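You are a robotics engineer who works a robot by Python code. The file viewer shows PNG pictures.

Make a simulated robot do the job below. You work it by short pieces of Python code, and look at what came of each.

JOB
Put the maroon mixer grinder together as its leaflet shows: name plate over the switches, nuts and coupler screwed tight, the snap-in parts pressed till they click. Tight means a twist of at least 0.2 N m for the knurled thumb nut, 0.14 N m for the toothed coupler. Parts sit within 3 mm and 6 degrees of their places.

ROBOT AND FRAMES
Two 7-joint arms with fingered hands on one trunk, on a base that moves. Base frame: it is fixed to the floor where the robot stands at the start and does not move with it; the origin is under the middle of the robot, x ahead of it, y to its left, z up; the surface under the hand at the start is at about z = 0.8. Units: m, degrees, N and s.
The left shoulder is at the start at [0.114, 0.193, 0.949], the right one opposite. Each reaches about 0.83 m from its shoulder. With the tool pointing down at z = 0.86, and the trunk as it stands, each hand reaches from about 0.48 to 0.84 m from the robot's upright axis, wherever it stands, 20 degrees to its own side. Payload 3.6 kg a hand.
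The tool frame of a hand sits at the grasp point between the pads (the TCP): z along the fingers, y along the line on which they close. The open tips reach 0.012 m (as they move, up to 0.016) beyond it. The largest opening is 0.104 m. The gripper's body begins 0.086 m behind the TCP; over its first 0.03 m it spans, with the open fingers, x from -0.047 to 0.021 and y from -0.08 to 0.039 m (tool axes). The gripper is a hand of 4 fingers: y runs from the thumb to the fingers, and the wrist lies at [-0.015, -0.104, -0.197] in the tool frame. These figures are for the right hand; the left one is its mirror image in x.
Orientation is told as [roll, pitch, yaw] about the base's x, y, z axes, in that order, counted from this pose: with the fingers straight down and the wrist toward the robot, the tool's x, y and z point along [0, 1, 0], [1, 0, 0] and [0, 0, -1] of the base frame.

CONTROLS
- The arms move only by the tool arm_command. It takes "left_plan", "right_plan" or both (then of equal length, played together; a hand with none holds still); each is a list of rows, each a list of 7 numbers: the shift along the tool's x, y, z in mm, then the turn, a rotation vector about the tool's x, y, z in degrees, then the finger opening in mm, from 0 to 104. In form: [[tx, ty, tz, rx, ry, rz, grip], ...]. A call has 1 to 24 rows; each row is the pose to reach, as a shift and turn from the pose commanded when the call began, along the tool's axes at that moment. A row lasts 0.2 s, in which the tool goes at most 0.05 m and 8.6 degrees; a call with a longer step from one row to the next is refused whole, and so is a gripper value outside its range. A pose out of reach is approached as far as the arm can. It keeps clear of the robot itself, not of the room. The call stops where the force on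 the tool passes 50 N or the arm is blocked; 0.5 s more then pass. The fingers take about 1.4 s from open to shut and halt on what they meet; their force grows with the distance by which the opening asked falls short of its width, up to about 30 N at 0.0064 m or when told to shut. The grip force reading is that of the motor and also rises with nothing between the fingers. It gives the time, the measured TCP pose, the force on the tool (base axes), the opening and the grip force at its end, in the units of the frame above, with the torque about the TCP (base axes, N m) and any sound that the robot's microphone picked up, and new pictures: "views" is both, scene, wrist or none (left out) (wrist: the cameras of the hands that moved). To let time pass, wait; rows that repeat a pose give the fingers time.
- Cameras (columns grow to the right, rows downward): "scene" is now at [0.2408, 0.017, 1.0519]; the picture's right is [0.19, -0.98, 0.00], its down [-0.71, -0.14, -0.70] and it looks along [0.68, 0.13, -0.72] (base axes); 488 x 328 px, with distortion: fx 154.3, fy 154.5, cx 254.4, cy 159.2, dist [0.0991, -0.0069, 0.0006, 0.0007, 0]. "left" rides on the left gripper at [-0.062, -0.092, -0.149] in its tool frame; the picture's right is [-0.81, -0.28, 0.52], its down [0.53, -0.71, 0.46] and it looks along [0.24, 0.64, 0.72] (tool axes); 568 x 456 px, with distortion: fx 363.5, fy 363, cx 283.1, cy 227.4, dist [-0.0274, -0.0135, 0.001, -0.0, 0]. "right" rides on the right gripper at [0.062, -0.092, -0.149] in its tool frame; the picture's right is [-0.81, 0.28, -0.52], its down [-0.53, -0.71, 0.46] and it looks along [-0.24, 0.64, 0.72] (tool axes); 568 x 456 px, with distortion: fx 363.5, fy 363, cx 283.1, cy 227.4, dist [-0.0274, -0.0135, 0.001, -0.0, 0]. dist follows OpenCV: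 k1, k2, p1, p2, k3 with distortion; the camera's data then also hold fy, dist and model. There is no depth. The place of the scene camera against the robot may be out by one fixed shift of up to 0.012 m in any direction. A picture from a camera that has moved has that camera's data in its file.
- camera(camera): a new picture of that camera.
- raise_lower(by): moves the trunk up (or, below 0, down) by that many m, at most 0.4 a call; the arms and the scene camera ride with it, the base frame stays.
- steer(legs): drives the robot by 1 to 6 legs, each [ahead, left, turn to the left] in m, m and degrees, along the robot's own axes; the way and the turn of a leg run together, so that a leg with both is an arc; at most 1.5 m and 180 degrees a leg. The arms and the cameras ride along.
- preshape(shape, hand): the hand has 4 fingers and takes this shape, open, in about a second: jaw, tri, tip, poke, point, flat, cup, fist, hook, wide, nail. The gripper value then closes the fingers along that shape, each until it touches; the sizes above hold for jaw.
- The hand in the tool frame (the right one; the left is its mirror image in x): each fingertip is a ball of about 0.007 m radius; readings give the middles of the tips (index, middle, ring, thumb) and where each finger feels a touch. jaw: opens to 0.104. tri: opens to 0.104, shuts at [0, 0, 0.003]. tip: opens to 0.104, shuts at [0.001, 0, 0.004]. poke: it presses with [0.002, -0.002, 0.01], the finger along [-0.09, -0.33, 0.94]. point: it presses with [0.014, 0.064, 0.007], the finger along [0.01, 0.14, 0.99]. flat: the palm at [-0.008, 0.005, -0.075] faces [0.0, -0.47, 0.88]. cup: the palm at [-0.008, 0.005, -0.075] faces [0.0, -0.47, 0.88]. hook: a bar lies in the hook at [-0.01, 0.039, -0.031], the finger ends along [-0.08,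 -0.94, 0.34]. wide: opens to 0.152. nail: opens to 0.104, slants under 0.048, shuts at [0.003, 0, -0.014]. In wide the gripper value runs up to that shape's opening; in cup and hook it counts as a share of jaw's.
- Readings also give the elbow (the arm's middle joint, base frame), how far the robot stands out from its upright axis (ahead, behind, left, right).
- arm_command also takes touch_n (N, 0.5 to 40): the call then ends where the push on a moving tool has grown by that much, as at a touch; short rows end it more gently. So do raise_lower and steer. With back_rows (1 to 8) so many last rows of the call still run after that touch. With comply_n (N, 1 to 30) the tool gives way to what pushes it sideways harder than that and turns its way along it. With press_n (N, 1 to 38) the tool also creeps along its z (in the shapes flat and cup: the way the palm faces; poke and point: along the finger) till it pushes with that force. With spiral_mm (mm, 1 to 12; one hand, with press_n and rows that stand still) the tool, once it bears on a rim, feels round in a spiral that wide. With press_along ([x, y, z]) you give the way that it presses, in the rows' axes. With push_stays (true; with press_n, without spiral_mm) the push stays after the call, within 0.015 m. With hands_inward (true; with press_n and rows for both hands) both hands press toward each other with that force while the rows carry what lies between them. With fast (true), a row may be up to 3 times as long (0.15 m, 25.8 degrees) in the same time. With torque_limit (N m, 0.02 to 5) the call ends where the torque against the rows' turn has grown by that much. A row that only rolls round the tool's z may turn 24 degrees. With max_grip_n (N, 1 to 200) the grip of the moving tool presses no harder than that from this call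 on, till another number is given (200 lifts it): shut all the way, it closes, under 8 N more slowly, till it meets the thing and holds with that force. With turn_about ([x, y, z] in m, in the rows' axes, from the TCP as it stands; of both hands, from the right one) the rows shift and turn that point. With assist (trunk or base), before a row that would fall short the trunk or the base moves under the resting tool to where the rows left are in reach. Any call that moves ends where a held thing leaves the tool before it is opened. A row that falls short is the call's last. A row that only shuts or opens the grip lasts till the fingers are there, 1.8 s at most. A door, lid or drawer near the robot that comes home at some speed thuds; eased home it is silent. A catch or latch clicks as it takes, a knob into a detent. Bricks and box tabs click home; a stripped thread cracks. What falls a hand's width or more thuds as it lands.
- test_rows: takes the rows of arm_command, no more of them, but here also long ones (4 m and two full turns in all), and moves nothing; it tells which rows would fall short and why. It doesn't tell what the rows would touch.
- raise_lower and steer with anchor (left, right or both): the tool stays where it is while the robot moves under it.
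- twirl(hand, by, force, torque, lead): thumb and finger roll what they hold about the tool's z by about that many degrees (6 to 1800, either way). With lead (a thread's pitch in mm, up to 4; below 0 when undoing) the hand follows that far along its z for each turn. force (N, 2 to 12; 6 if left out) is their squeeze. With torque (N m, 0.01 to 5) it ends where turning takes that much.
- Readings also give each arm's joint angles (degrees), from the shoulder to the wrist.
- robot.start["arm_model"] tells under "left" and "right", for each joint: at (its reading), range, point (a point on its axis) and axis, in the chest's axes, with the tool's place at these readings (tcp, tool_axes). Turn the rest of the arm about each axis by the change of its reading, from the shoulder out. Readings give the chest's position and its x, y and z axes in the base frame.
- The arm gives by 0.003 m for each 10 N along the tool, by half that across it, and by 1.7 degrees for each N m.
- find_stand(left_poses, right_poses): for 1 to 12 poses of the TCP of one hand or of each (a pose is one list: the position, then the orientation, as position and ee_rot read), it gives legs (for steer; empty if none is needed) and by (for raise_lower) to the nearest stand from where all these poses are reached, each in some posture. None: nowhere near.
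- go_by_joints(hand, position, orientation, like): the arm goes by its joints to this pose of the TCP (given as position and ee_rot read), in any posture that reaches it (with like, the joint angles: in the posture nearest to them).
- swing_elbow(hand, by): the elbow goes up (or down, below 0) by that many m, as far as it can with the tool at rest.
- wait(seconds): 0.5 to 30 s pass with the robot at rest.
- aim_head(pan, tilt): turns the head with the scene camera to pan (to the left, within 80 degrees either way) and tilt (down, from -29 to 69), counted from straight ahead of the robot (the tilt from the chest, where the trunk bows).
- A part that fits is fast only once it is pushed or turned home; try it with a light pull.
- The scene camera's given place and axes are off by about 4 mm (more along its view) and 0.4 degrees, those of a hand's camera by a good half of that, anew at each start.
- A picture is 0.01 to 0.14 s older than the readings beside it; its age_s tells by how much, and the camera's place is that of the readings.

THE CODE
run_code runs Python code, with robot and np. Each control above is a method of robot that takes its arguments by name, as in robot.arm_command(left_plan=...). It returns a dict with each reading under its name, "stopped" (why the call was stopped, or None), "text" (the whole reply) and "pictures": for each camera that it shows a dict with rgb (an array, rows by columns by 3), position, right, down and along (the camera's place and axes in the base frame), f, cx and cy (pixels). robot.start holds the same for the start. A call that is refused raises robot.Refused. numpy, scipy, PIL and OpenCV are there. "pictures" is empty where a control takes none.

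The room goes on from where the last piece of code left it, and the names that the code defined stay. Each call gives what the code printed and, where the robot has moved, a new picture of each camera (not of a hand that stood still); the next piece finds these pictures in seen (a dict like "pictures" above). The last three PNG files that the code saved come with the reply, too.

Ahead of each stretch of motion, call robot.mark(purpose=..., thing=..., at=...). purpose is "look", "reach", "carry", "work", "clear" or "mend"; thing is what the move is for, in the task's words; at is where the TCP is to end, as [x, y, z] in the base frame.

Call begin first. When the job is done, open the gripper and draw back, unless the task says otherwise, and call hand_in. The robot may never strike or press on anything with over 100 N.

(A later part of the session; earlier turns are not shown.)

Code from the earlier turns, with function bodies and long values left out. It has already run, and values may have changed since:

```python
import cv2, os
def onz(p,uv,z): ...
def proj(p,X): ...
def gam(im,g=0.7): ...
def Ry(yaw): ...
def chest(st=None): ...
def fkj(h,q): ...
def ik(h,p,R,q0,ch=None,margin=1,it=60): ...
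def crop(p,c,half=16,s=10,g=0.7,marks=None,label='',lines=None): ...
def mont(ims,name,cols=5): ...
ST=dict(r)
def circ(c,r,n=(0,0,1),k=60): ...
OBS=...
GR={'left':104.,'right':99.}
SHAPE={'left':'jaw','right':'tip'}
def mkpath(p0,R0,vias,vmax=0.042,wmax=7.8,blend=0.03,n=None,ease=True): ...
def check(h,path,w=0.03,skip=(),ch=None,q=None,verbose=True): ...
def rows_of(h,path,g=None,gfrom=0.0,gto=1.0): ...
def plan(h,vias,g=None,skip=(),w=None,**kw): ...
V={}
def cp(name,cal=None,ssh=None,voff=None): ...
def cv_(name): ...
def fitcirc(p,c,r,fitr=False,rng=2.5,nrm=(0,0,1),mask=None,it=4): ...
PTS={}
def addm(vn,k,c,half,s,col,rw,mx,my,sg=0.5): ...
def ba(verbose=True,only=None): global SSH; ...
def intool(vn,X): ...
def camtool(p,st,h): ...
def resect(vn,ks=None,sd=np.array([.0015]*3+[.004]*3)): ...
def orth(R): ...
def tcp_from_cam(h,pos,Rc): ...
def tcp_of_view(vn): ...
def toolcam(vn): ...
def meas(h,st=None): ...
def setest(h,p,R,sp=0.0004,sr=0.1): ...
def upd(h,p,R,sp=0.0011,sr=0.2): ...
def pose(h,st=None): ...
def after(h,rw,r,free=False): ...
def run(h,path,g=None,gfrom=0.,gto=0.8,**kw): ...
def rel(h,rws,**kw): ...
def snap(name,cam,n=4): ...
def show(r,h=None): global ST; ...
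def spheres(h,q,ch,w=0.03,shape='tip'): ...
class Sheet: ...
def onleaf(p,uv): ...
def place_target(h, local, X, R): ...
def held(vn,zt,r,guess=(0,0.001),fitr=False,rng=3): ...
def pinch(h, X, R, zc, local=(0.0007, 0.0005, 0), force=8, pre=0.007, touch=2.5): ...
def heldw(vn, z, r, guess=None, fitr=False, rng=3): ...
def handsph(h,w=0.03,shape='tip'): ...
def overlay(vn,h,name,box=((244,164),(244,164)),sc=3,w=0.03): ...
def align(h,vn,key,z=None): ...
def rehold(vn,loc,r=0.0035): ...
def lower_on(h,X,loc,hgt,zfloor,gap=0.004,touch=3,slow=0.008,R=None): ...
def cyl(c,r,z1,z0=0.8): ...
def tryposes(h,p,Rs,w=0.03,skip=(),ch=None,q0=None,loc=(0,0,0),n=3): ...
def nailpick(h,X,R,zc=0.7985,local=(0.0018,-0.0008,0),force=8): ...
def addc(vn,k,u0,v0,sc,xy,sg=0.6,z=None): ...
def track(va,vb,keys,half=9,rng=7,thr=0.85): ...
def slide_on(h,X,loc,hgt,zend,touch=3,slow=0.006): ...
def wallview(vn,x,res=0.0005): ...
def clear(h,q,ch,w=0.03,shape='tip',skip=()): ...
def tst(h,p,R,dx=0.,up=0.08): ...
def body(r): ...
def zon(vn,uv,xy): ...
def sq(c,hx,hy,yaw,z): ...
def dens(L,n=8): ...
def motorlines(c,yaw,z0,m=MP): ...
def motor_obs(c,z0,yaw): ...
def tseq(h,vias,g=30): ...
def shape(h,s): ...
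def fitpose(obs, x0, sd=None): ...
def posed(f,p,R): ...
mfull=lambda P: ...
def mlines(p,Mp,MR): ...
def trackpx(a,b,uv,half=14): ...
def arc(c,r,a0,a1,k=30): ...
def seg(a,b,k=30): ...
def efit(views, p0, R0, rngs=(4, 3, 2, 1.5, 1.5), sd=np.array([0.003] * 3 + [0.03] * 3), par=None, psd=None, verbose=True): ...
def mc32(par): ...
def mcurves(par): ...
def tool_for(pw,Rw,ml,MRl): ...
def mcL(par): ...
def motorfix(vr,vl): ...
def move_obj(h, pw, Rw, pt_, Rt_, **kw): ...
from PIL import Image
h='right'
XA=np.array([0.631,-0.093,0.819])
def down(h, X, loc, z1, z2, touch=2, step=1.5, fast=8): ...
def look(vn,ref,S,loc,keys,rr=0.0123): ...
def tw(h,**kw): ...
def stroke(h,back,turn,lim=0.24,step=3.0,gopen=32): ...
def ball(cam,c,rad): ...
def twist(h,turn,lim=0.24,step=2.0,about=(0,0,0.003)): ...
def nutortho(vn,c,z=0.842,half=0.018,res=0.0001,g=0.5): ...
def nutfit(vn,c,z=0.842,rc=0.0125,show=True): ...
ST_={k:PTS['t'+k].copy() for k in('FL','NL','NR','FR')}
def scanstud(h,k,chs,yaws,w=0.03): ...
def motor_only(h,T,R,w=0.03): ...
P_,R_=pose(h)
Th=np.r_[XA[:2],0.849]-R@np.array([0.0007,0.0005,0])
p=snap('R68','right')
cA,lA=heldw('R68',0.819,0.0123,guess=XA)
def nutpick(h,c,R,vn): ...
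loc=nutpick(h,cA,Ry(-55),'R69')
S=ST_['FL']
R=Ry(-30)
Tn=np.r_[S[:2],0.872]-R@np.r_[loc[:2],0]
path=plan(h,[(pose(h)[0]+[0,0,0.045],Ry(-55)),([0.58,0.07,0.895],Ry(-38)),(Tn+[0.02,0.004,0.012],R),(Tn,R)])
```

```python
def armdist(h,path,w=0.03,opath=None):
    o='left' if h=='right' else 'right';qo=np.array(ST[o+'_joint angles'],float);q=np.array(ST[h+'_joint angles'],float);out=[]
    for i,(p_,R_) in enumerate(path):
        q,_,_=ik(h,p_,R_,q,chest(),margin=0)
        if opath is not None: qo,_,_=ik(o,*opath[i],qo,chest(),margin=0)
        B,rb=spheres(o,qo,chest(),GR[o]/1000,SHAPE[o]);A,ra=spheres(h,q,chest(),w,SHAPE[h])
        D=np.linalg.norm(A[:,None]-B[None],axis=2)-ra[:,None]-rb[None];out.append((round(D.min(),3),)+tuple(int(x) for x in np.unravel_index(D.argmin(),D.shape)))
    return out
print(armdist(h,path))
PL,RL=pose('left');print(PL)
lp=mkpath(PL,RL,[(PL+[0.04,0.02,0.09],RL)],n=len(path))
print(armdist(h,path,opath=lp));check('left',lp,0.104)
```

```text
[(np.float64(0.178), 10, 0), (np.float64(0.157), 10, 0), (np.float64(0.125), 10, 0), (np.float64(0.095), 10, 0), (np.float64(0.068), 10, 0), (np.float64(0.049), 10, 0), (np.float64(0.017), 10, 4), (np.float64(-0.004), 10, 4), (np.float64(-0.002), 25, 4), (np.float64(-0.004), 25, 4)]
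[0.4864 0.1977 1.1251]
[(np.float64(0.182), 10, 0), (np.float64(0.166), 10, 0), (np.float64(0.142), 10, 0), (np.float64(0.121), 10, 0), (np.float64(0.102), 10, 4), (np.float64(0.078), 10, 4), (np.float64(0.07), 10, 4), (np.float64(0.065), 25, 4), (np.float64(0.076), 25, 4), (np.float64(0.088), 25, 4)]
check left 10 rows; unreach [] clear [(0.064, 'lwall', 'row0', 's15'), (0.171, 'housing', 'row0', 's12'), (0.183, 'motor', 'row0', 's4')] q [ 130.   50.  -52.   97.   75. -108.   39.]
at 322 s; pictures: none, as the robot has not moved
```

```python
def run2(pl,pr,gl=None,gr=None,**kw):
    rl=rows_of('left',pl,gl,0.,0.8);rr=rows_of('right',pr,gr,0.,0.8)
    r=robot.arm_command(left_plan=[list(map(float,x)) for x in rl],right_plan=[list(map(float,x)) for x in rr],**kw)
    GR['left']=float(rl[-1][6]);GR['right']=float(rr[-1][6]);show(r)
    after('left',rl,r,free=False);after('right',rr,r,free=False);return r
lp=mkpath(PL,RL,[(PL+[0.03,0.01,0.07],RL)],n=len(path))
r=run2(lp,path)
p=snap('R70','right')
def overview(vn,name='a.png',ks=None):
    p=cv_(vn);o=gam(cv2.resize(p['rgb'],None,fx=2,fy=2,interpolation=cv2.INTER_CUBIC),0.6).copy()
    for k in ks or ('tFL','tFR','tNL','tNR','kA','kB','kC','kD','kE','kF','kG','kH','kI','kJ','lfC','lfR','lfBL','lfTL','rNL','p1FL','p1NL','mNL'):
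        if k not in PTS or (PTS[k]-p['position'])@p['along']<0.02: continue
        u=proj(p,PTS[k])*2+0.5
        if 0<u[0]<o.shape[1] and 0<u[1]<o.shape[0]: cv2.drawMarker(o,tuple(np.round(u).astype(int).tolist()),(255,0,255),cv2.MARKER_CROSS,7,1);cv2.putText(o,k,(int(u[0])+4,int(u[1])-4),0,0.4,(0,255,0),1)
    Image.fromarray(o).save(name)
overview('R70')
tc=toolcam('R70');c3,r3,e=fitcirc(tc,loc,0.0123,False);print(c3*1000,e)
mont([crop(p,(268,305),40,10,g=0.5,lines=[proj(tc,circ(c3,0.0123)),proj(p,circ(S,0.0022)),proj(p,circ(np.r_[S[:2],0.828],0.0045))]),crop(p,(268,305),40,10,g=0.5)],'b.png')
```

```text
t 324.8 left [0.5171, 0.2093, 1.1945] [-0.1, 0.0, 0.1] F [-0.1, -0.2, 0.2] T [-0.04, 0.04, 0.06] w 0.1037 gf 0.0 q [132, 53, -57, 103, 78, -105, 44] el [0.28 0.39 1.21]
t 324.8 right [0.4953, 0.1379, 0.8712] [0.1, 0.1, -29.9] F [-0.1, -0.3, -0.4] T [0.0, 0.04, 0.0] w 0.0206 gf 7.7 q [111, -16, -95, 73, -130, 103, -63] el [ 0.37 -0.11  1.1 ]
  >> right_touch: [[0.0006, 0.0113, 0.0037], -, -, [0.001, -0.0125, 0.0034]]
[ 1.0662  0.2321 -0.3922] 0.28882432264430896
at 325 s; pictures: scene, right, left, a.png, b.png
```

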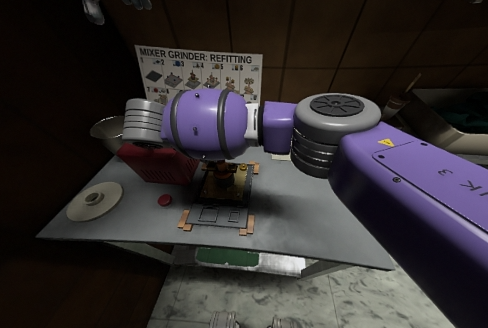

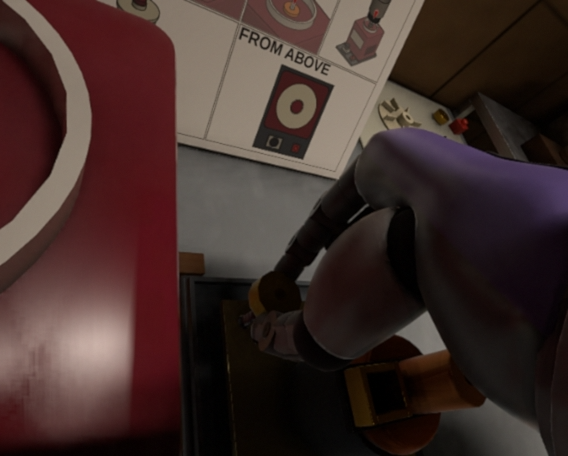

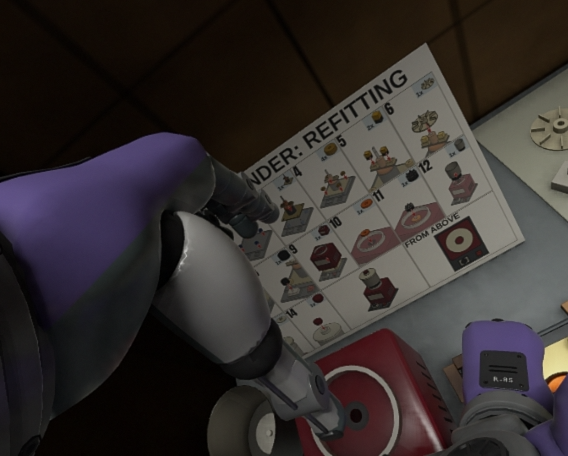

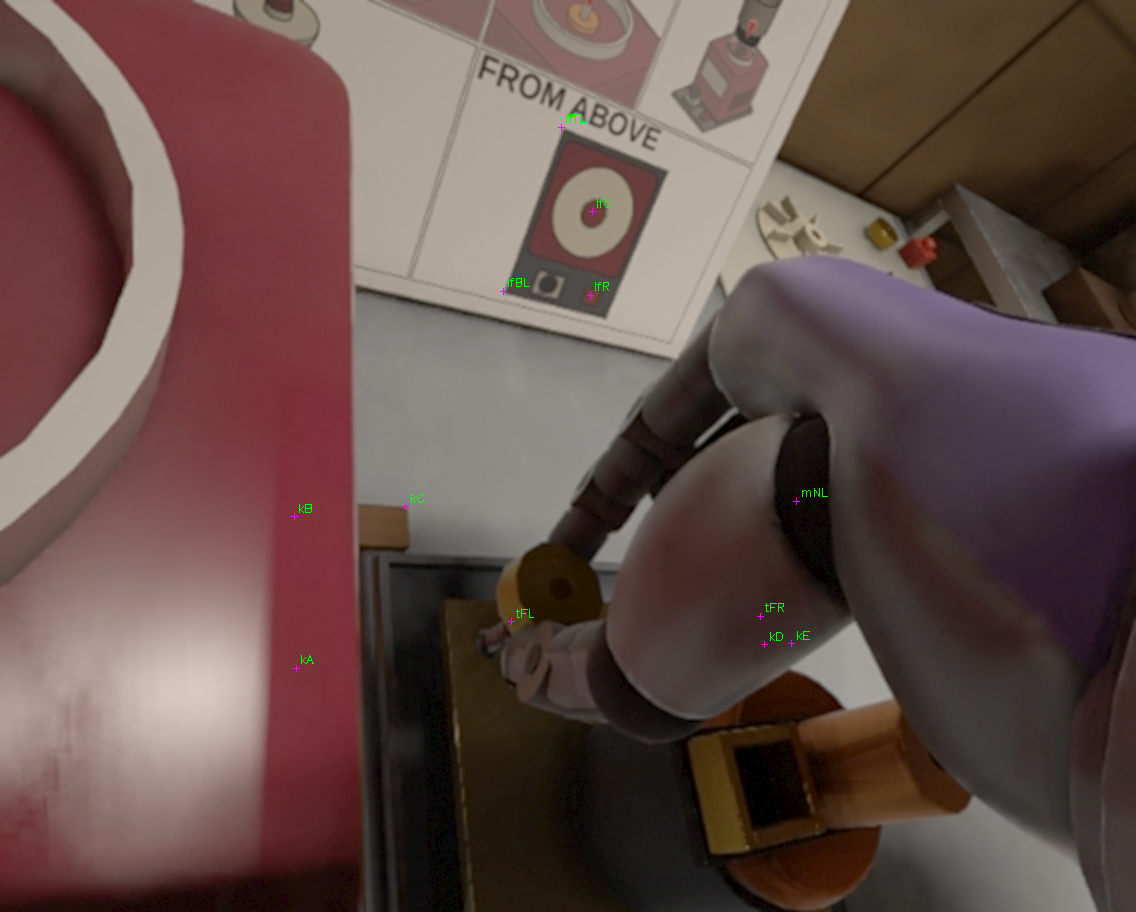

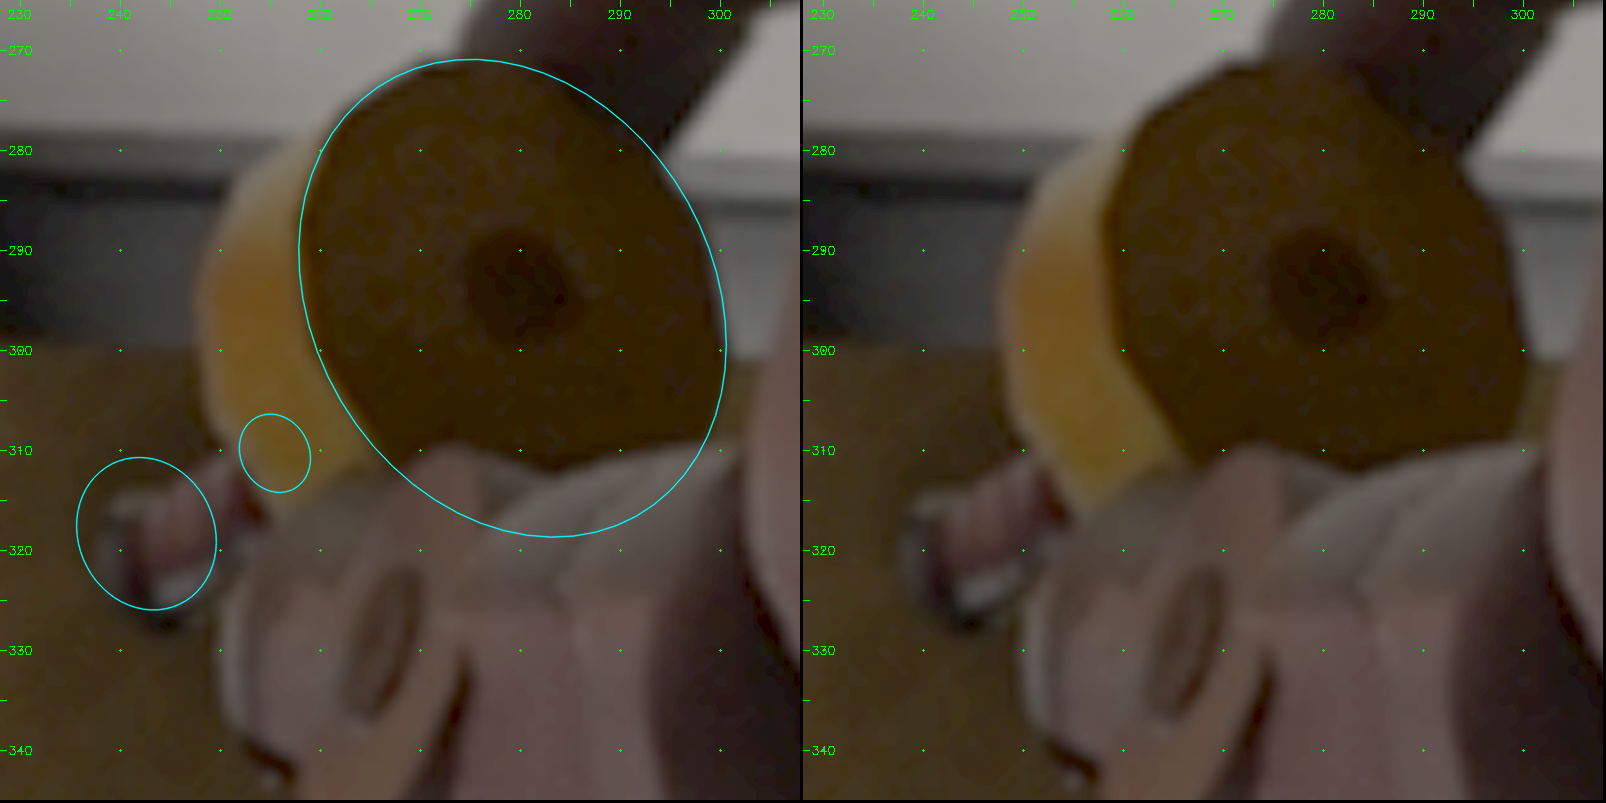

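```python
for k,uv in(('kC',(204.2,253.3)),): pass
sh=Sheet([('R70',k,PTS[k]) for k in('kC','lfC','lfR','lfBL','lfTL')],half=10,sc=12,cols=5,name='b.png')
Sx=onz(p,np.array((256.7,312.5)),0.8443);print(Sx,S)
loc=np.array([0.0011,0.0003,-0.0004])
P_,R_=pose(h);T=np.r_[Sx[:2],0.8605]-R_@np.r_[loc[:2],0]
r=run(h,[(T+[0,0,z],R_) for z in(0.006,0.002,0)],touch_n=2)
p=snap('R71','right')
mont([crop(p,(268,305),40,10,g=0.5,lines=[proj(p,circ(Sx,0.0022)),proj(p,circ(np.r_[Sx[:2],0.828],0.003))]),crop(p,(268,305),40,10,g=0.5)],'a.png')
```

```text
[0.494  0.1373 0.8443] [0.4953 0.1379 0.8443]
t 325.7 right [0.4928, 0.1373, 0.8619] [0.0, 0.1, -29.9] F [-1.2, -0.6, -0.6] T [0.0, 0.0, 0.02] w 0.0208 gf 8.0 q [110, -15, -96, 73, -130, 102, -62] el [ 0.37 -0.11  1.1 ]
  >> right_touch: [[0.0001, 0.012, 0.004], -, -, [0.0009, -0.0124, 0.0025]]
   est [0.4931 0.1367 0.8609] [  0.04   0.07 -29.9 ]
at 326 s; pictures: scene, right, b.png, a.png
```

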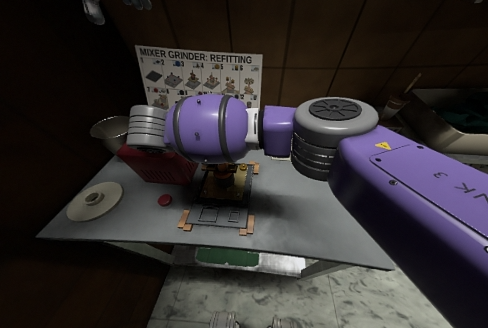

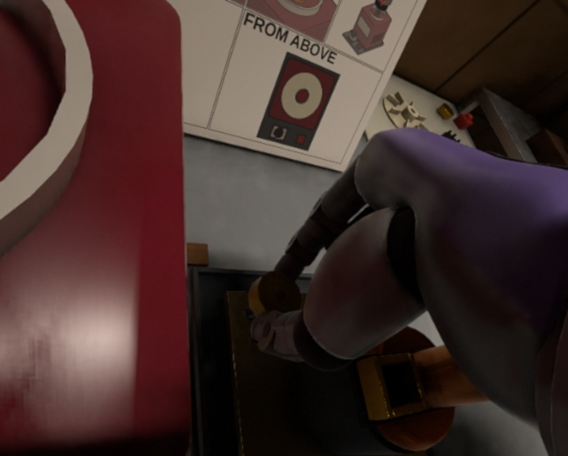

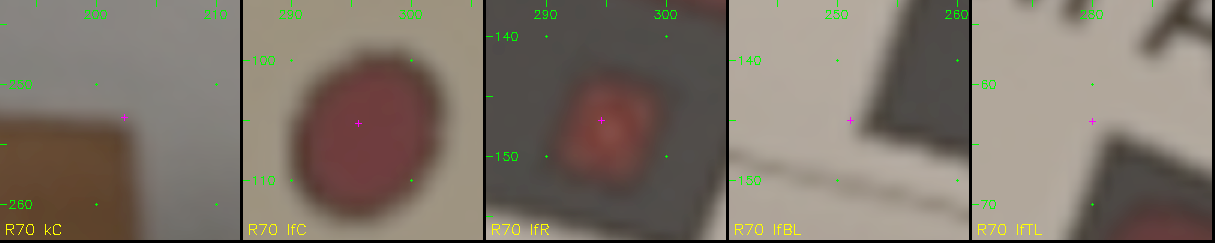

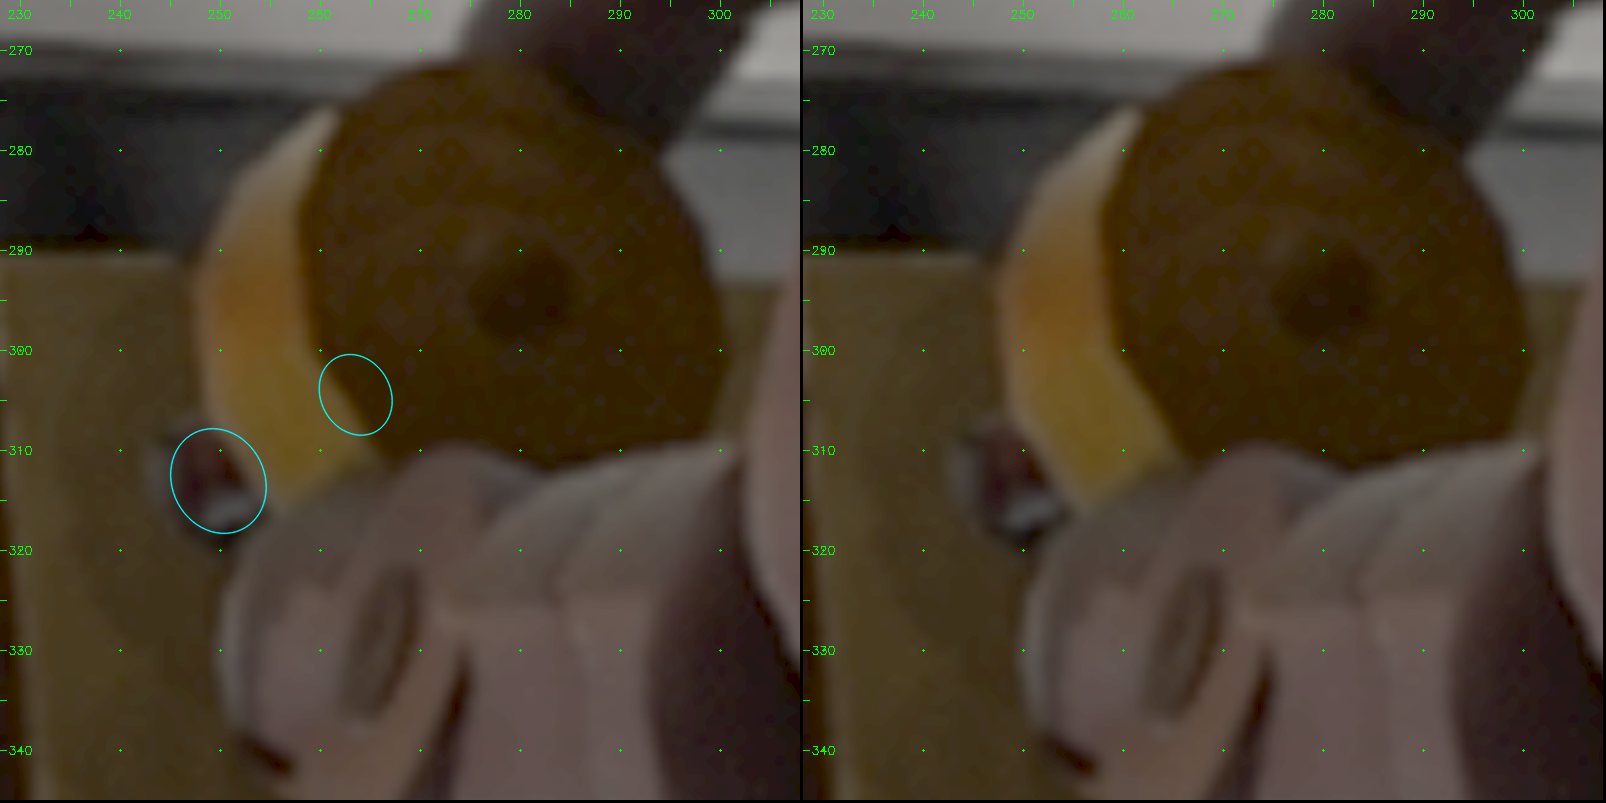

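```python
g=GR[h]
r=rel(h,[[0,0,0,0,0,0,g]]*14,press_n=2.5)
p=snap('R72','right')
mont([crop(p,(272,300),40,10,g=0.5,lines=[proj(p,circ(Sx,0.0022))]),crop(p,(272,300),40,10,g=0.4)],'a.png')
```

```text
t 328.9 right [0.4921, 0.1357, 0.8486] [0.1, 0.1, -29.9] F [0.6, -0.5, -0.2] T [0.02, -0.03, 0.0] w 0.0204 gf 7.9 q [109, -16, -97, 72, -131, 101, -62] el [ 0.36 -0.11  1.09]
  >> right_touch: [[0.0001, 0.0121, 0.0033], -, -, [0.0011, -0.012, 0.0026]]
   est [0.4921 0.1357 0.8486] [  0.1   0.1 -29.9]
at 329 s; pictures: scene, right, a.png
```

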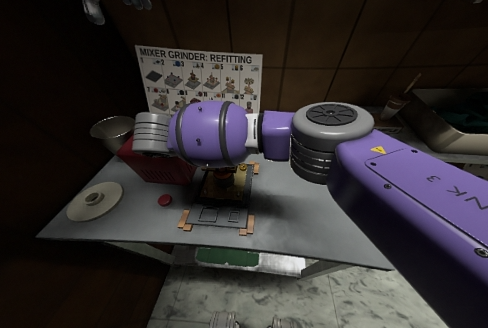

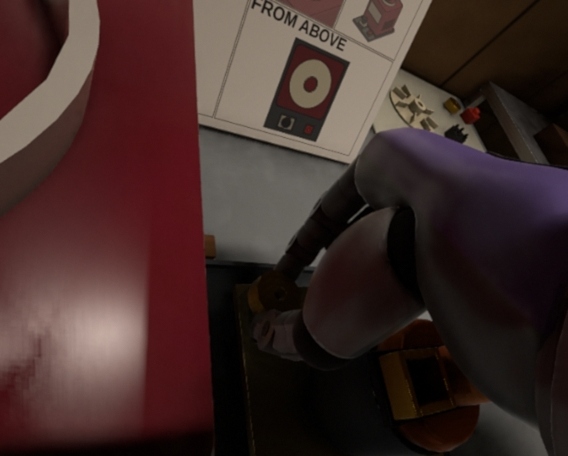

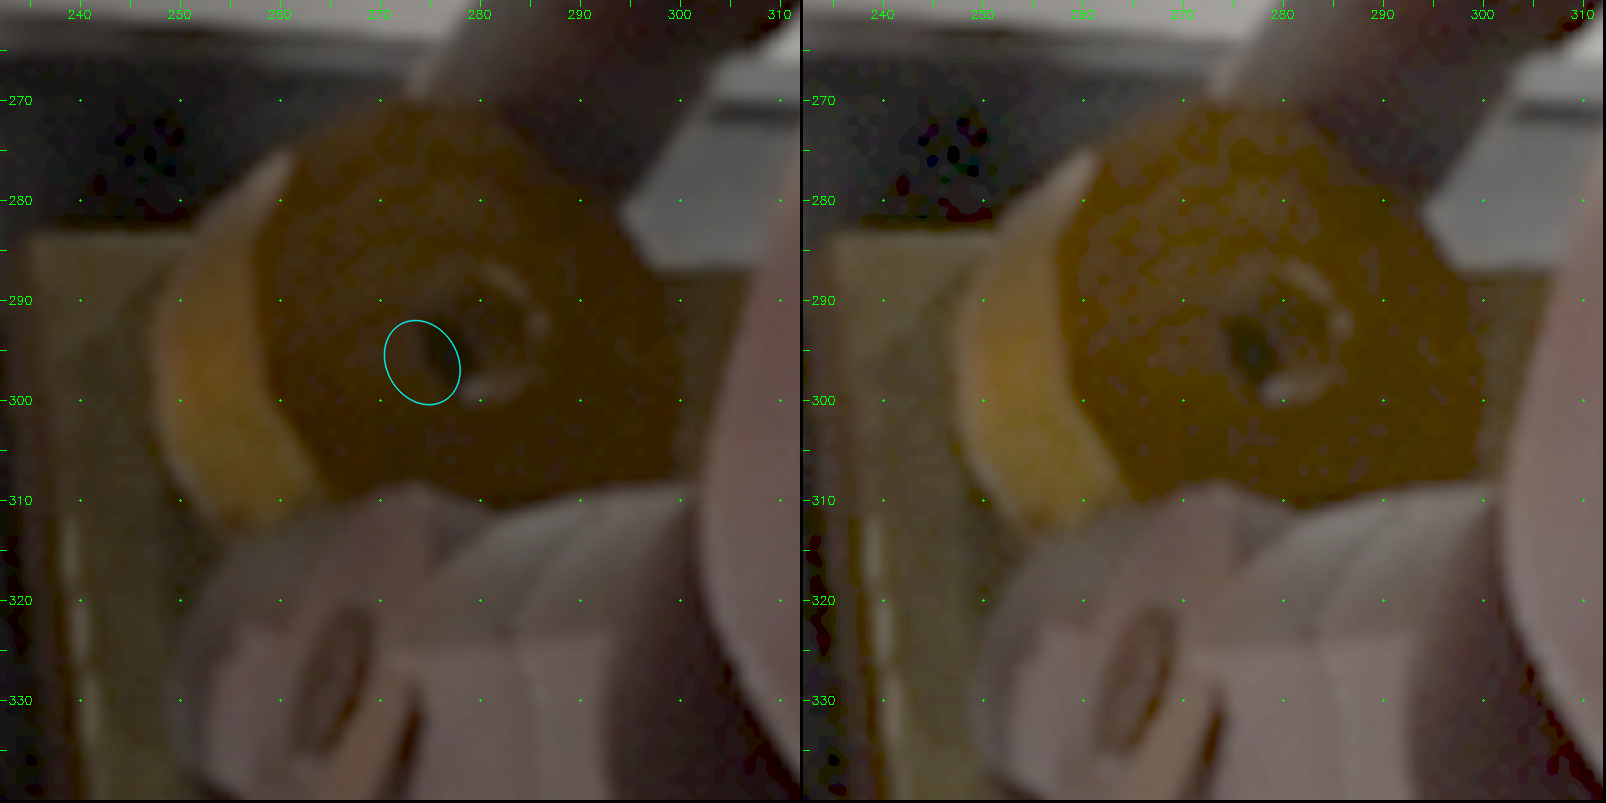

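```python
r=rel(h,[[0.7,0.3,1.5,0,0,0,g]]+[[0.7,0.3,2.0,0,0,0,g]]*4,press_n=2.5)
robot.mark(purpose='work',thing='knurled thumb nut',at=[0.494,0.137,0.8415])
r=tw(h,by=720,force=6,lead=1.0)
p=snap('R73','right')
mont([crop(p,(280,295),40,10,g=0.45,marks=[proj(toolcam('R73'),np.array([0.0005,0,-0.003]))])],'a.png')
```

```text
t 330.0 right [0.4927, 0.1358, 0.8451] [0.1, 0.1, -29.9] F [-0.8, -1.4, 2.7] T [-0.03, 0.02, 0.0] w 0.0204 gf 8.5 q [109, -16, -98, 72, -131, 101, -62] el [ 0.37 -0.11  1.08]
  >> right_touch: [[-0.0004, 0.0124, 0.0038], -, -, [0.0015, -0.0114, 0.0028]]
   est [0.4927 0.1358 0.8451] [  0.1   0.1 -29.9]
t 364.1 right [0.4933, 0.137, 0.8432] [0.1, 0.1, -29.9] F [-1.0, 0.4, -0.6] T [0.03, 0.0, 0.01] w 0.0279 gf 0.0 q [108, -16, -98, 72, -131, 100, -62] el [ 0.36 -0.11  1.08]
  >> fingers rolled: 720.0
  >> strokes: 17
[[0.0071, 0.0201, 0.0043], [-0.0092, -0.0027, -0.0512], [-0.0251, -0.0058, -0.0578], [-0.0072, -0.0209, 0.0031]]
at 364 s; pictures: scene, right, a.png
```

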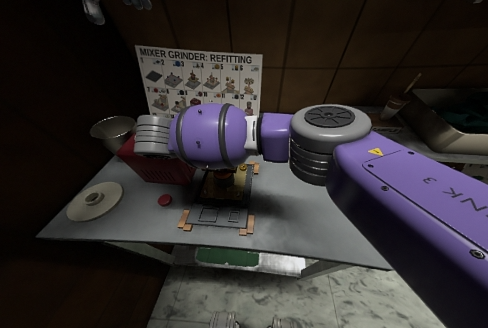

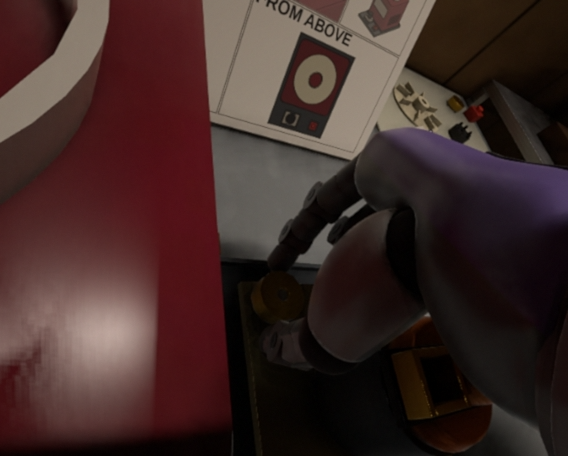

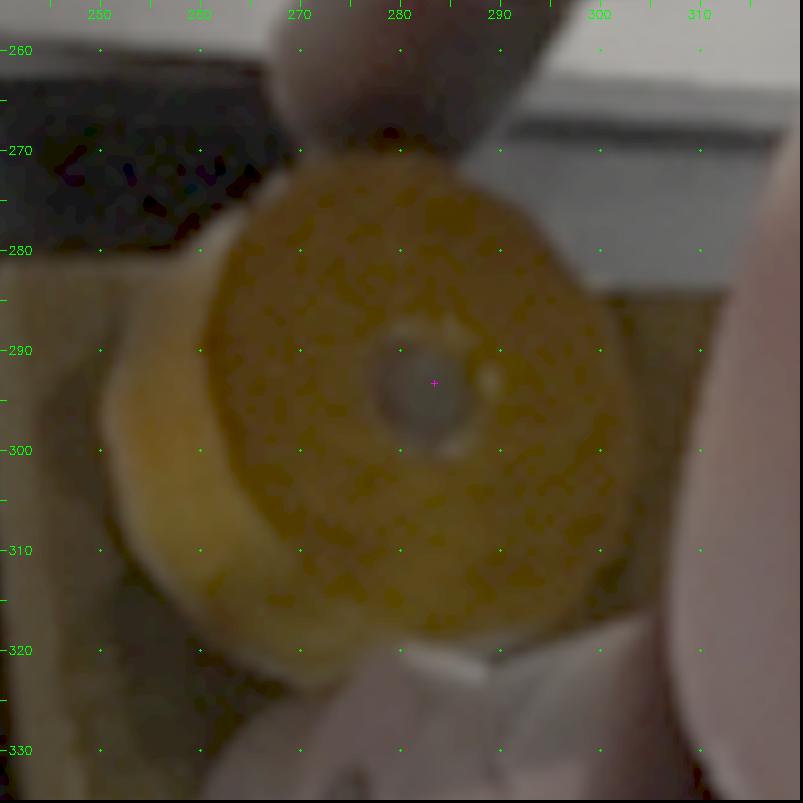

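```python
r=tw(h,by=1080,force=10,lead=0.8)
p=snap('R74','right')
mont([crop(p,(280,295),40,10,g=0.45,marks=[proj(toolcam('R74'),np.array([0.0005,0,-0.003]))])],'a.png')
```

```text
STOP: the grip shut on nothing
t 428.5 right [0.4952, 0.1369, 0.8526] [-2.1, -0.1, -28.3] F [0.5, 0.0, 0.2] T [0.02, -0.01, 0.03] w 0.0024 gf 9.3 q [104, -16, -91, 70, -138, 105, -69] el [ 0.36 -0.1   1.07]
  >> right_touch: [[-0.0001, 0.0125, 0.0111], -, -, [-0.0008, -0.0134, 0.0117]]
  >> fingers rolled: 679.0
  >> strokes: 18
  >> stopped: the grip shut on nothing
[[0.0008, 0.0109, 0.0054], [-0.0089, -0.0024, -0.058], [-0.0251, -0.0051, -0.0654], [0.0, -0.0104, 0.0025]]
at 429 s; pictures: scene, right, a.png
```

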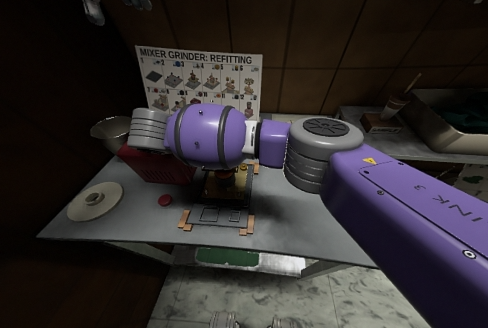

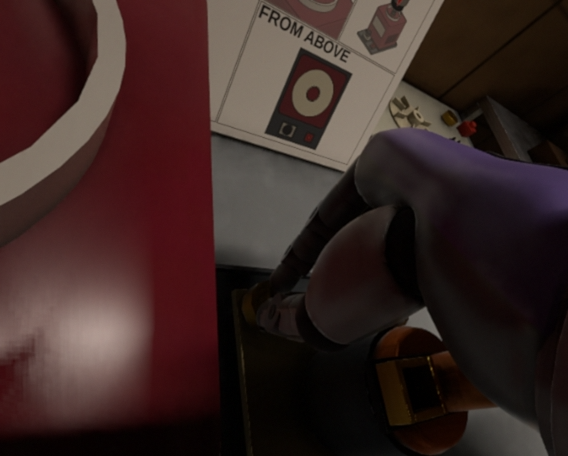

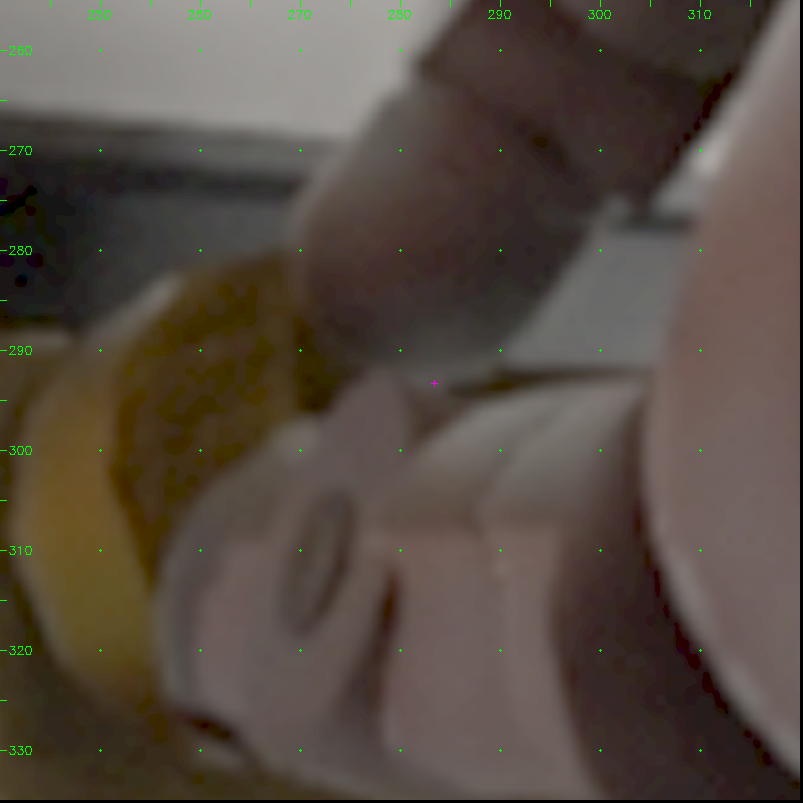

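```python
ps=snap('S18','scene');pl=snap('L13','left')
a=cp('S15');b=ps
mont([crop(a,(190,170),(110,70),3),crop(b,(190,170),(110,70),3),crop(V['L13'],(420,390),(110,70),3),crop(seen['left'] if 'left' in seen else V['L13'],(420,390),(110,70),3)],'a.png',2)
robot.mark(purpose='mend',thing='knurled thumb nut',at=[0.494,0.137,0.8412])
r=rel(h,[[0,0,-1,0,0,0,34]])
setest(h,*meas(h),0.001,0.2)
p=snap('R75','right')
mont([crop(p,(275,300),40,10,g=0.45,lines=[proj(p,circ(Sx,0.0022)),proj(p,circ(np.r_[Sx[:2],0.842],0.0123))])],'b.png')
```

```text
t 429.6 right [0.4946, 0.1358, 0.8542] [-2.1, -0.1, -28.5] F [0.2, 0.3, 0.0] T [-0.01, 0.0, 0.0] w 0.0355 gf 0.0 q [106, -16, -92, 71, -136, 104, -68] el [ 0.36 -0.11  1.07]
   est [0.4952 0.1368 0.8541] [ -2.12  -0.07 -28.43]
at 430 s; pictures: scene, right, a.png, b.png
```

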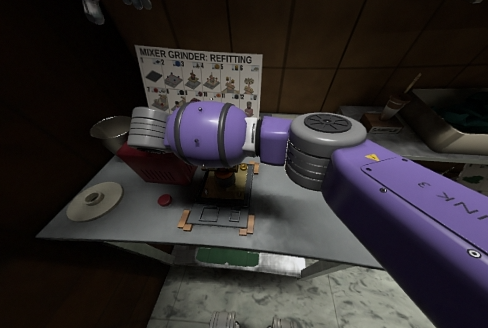

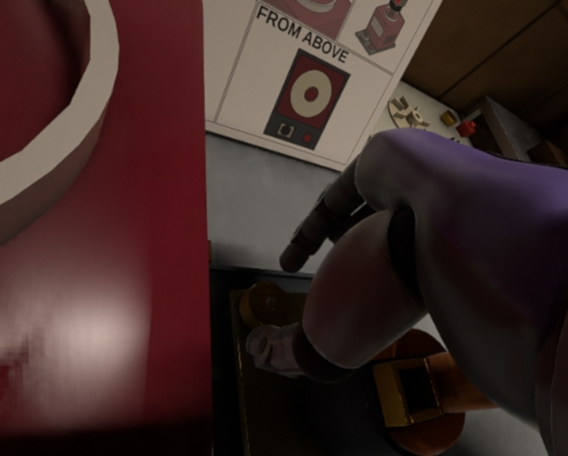

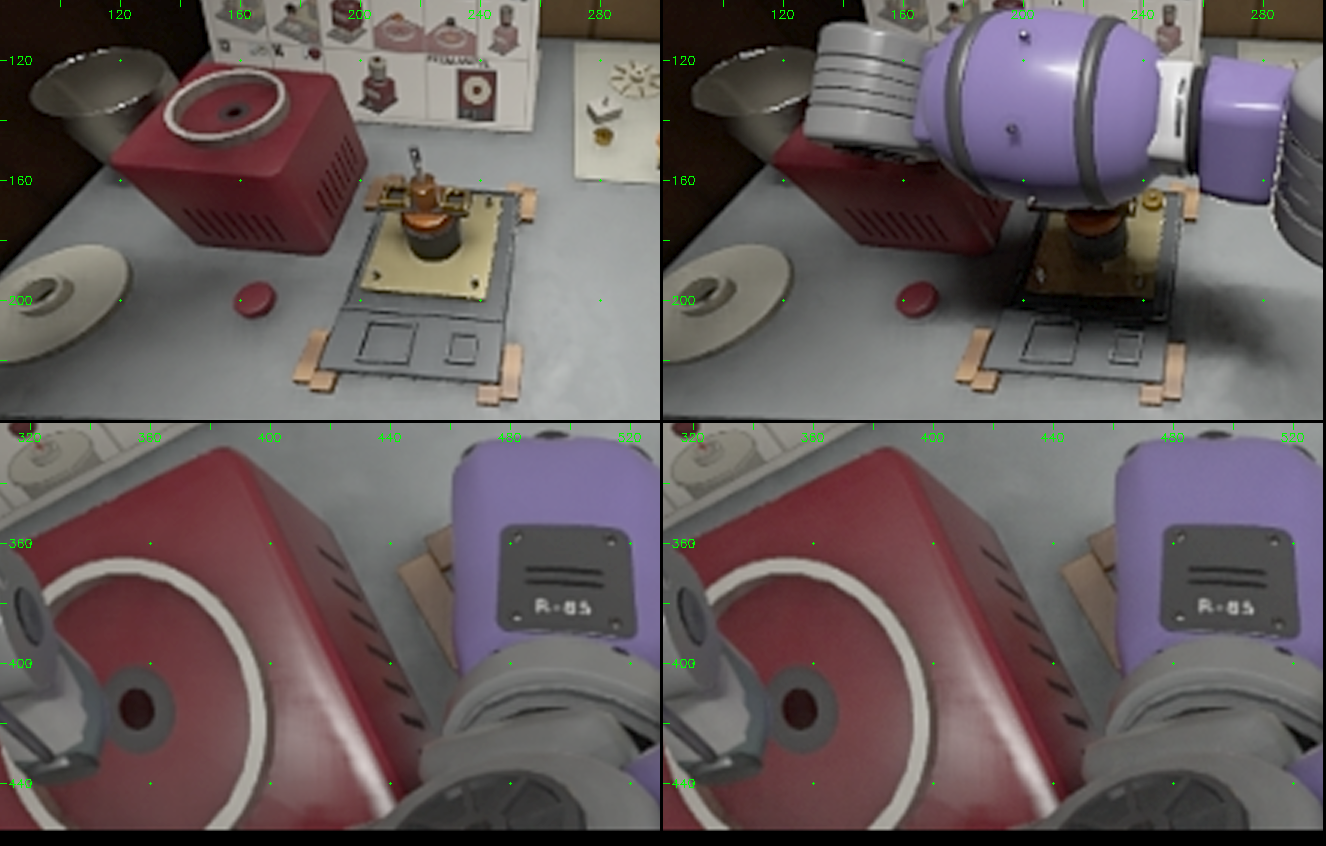

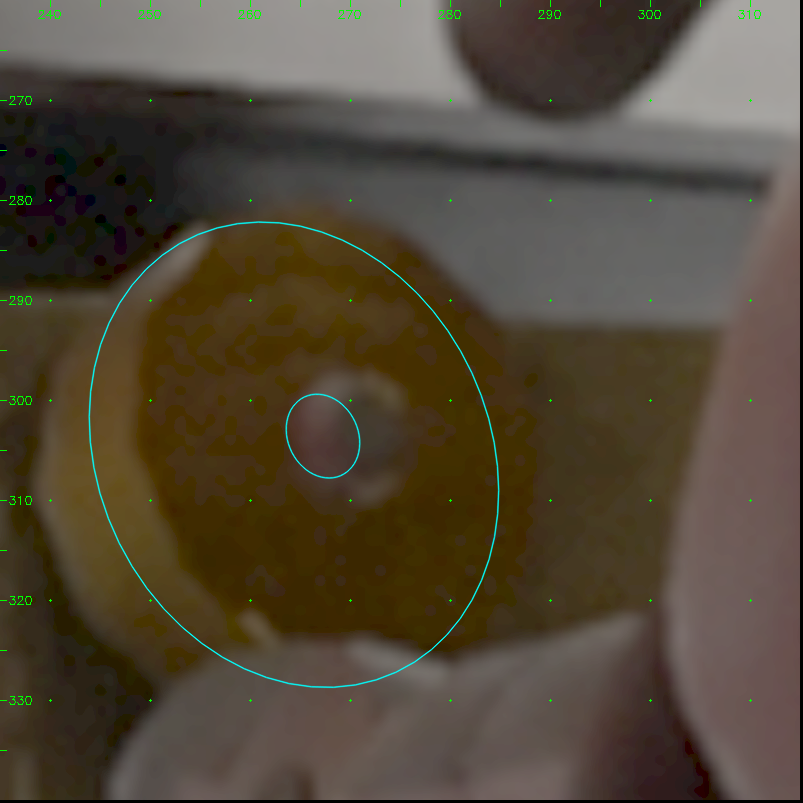

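```python
Sx=onz(p,np.array((271.2,303.2)),0.8443);print(Sx)
R=Ry(-30);T=np.r_[Sx[:2],0.8412]-R@np.array([0.0004,0.0002,0])
r=run(h,[(T+[0,0,z],R) for z in(0.010,0.005,0.0015,0)],g=35,touch_n=3)
p=snap('R76','right')
mont([crop(p,(280,295),40,10,g=0.45,marks=[proj(toolcam('R76'),np.array([0.0004,0.0002,-0.003]))])],'a.png')
```

```text
[0.4943 0.1349 0.8443]
t 430.7 right [0.4935, 0.135, 0.8414] [-0.2, 0.3, -29.9] F [-0.1, 0.1, -1.5] T [-0.03, -0.05, 0.01] w 0.0359 gf 0.1 q [104, -15, -93, 72, -137, 103, -65] el [ 0.36 -0.11  1.06]
   est [0.4938 0.1347 0.8413] [ -0.07   0.1  -29.97]
at 431 s; pictures: scene, right, a.png
```

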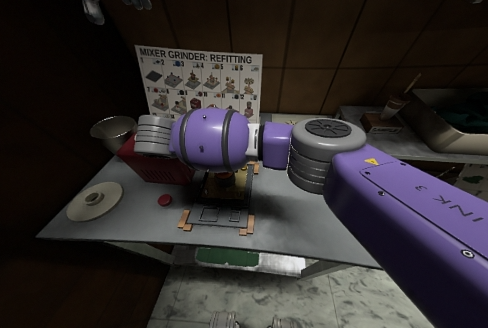

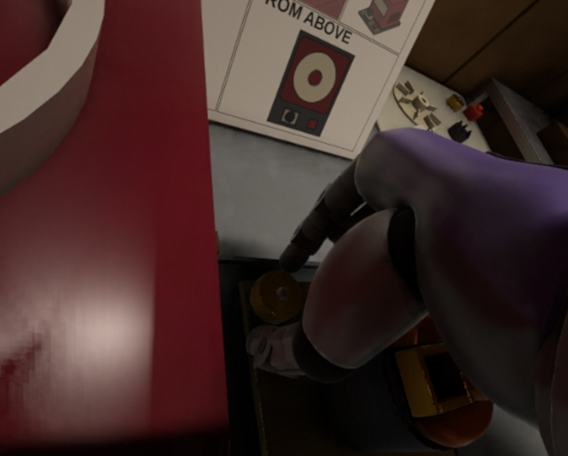

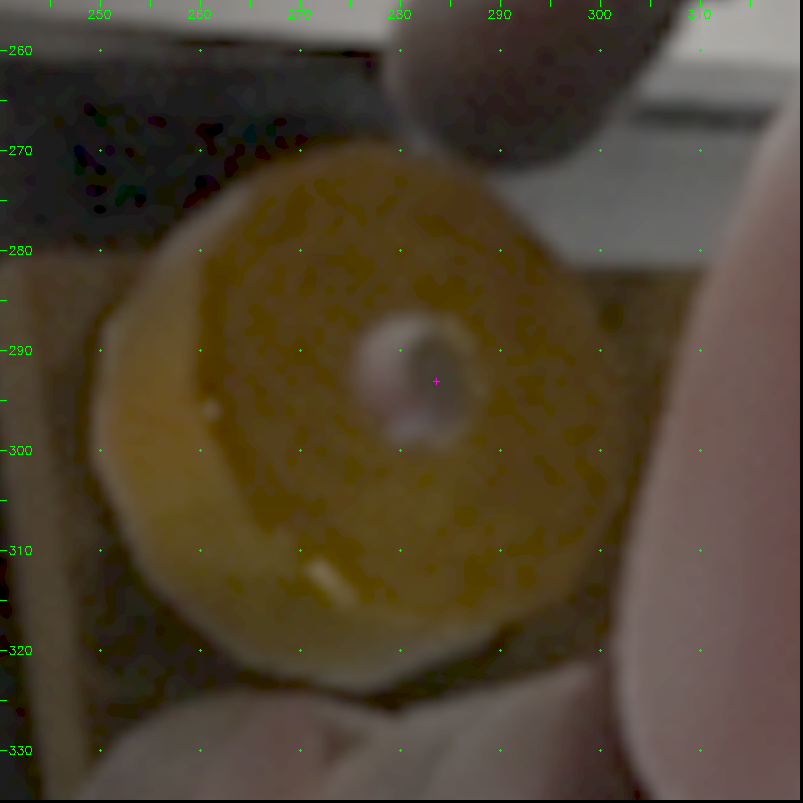

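```python
robot.mark(purpose='work',thing='knurled thumb nut',at=[0.494,0.135,0.8413])
r=tw(h,by=360,force=10)
p=snap('R77','right')
mont([crop(cp('R76'),(280,295),40,8,g=0.45),crop(p,(280,295),40,8,g=0.45,marks=[proj(toolcam('R77'),np.array([0.0004,0.0002,-0.003]))])],'a.png')
for vn in('R76','R77'): b=nutfit(vn,onz(cv_(vn),np.array((283.7,292.)),0.8443))
```

```text
STOP: it turns too hard, or the strokes slip, at about 0.18 N m
t 438.3 right [0.4937, 0.1351, 0.8416] [-0.2, 0.3, -29.9] F [0.1, 0.6, 0.2] T [0.03, 0.03, 0.0] w 0.0315 gf 0.0 q [104, -15, -93, 72, -137, 103, -65] el [ 0.36 -0.11  1.06]
  >> fingers rolled: 69.0
  >> strokes: 2
  >> stopped: it turns too hard, or the strokes slip, at about 0.18 N m
[[-0.0008, 0.0206, 0.005], [-0.0077, -0.003, -0.0509], [-0.0248, -0.0057, -0.0593], [0.0007, -0.0234, 0.0022]]
R76 angle 0 [ 0.19 -0.25  0.31] [np.float64(1.244), np.float64(1.238), np.float64(1.243), np.float64(1.213), np.float64(1.171), np.float64(1.152), np.float64(1.158), np.float64(1.18), np.float64(1.169), np.float64(1.223)]
R77 angle 0 [ 0.29 -0.17  0.37] [np.float64(1.244), np.float64(1.231), np.float64(1.21), np.float64(1.169), np.float64(1.163), np.float64(1.151), np.float64(1.148), np.float64(1.181), np.float64(1.181), np.float64(1.22)]
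at 438 s; pictures: scene, right, a.png
```

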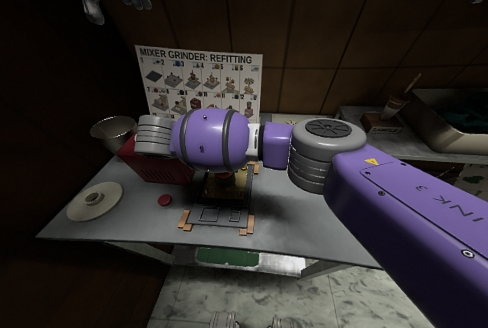

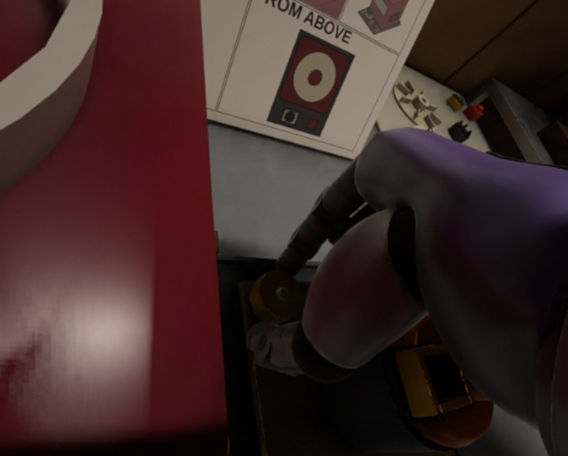

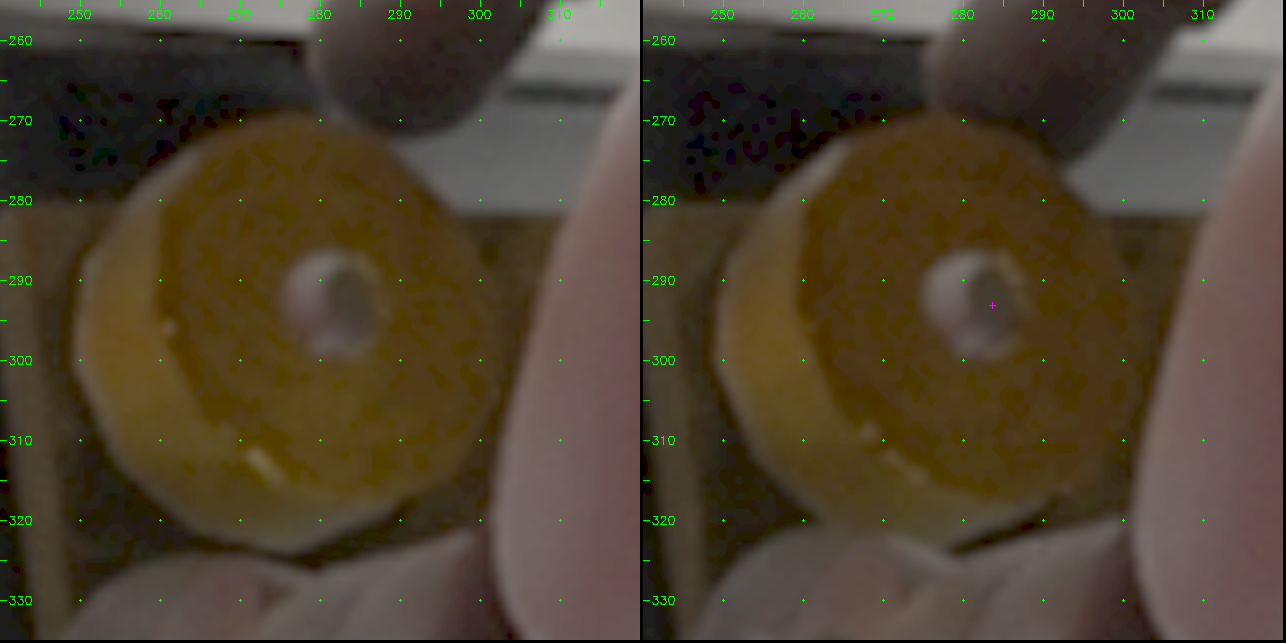

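```python
r=tw(h,by=90,force=12)
p=snap('R78','right')
mont([crop(cp('R77'),(280,295),40,8,g=0.45),crop(p,(280,295),40,8,g=0.45,marks=[proj(toolcam('R78'),np.array([0.0004,0.0002,-0.003]))])],'a.png')
for vn in('R78',): b=nutfit(vn,onz(cv_(vn),np.array((283.7,292.)),0.8443))
```

```text
STOP: it turns too hard, or the strokes slip, at about 0.18 N m
t 445.5 right [0.4937, 0.1351, 0.8416] [-0.2, 0.3, -29.9] F [-0.7, 0.1, -0.1] T [-0.01, -0.02, 0.03] w 0.0295 gf 0.0 q [104, -15, -93, 72, -137, 103, -65] el [ 0.36 -0.11  1.06]
  >> fingers rolled: 53.0
  >> strokes: 2
  >> stopped: it turns too hard, or the strokes slip, at about 0.18 N m
[[-0.0008, 0.0206, 0.005], [-0.0097, -0.0028, -0.0504], [-0.025, -0.0066, -0.0579], [0.0004, -0.023, 0.0029]]
R78 angle 0 [0.24 0.17 0.37] [np.float64(1.26), np.float64(1.229), np.float64(1.218), np.float64(1.199), np.float64(1.159), np.float64(1.174), np.float64(1.171), np.float64(1.216), np.float64(1.239), np.float64(1.256)]
at 446 s; pictures: scene, a.png
```

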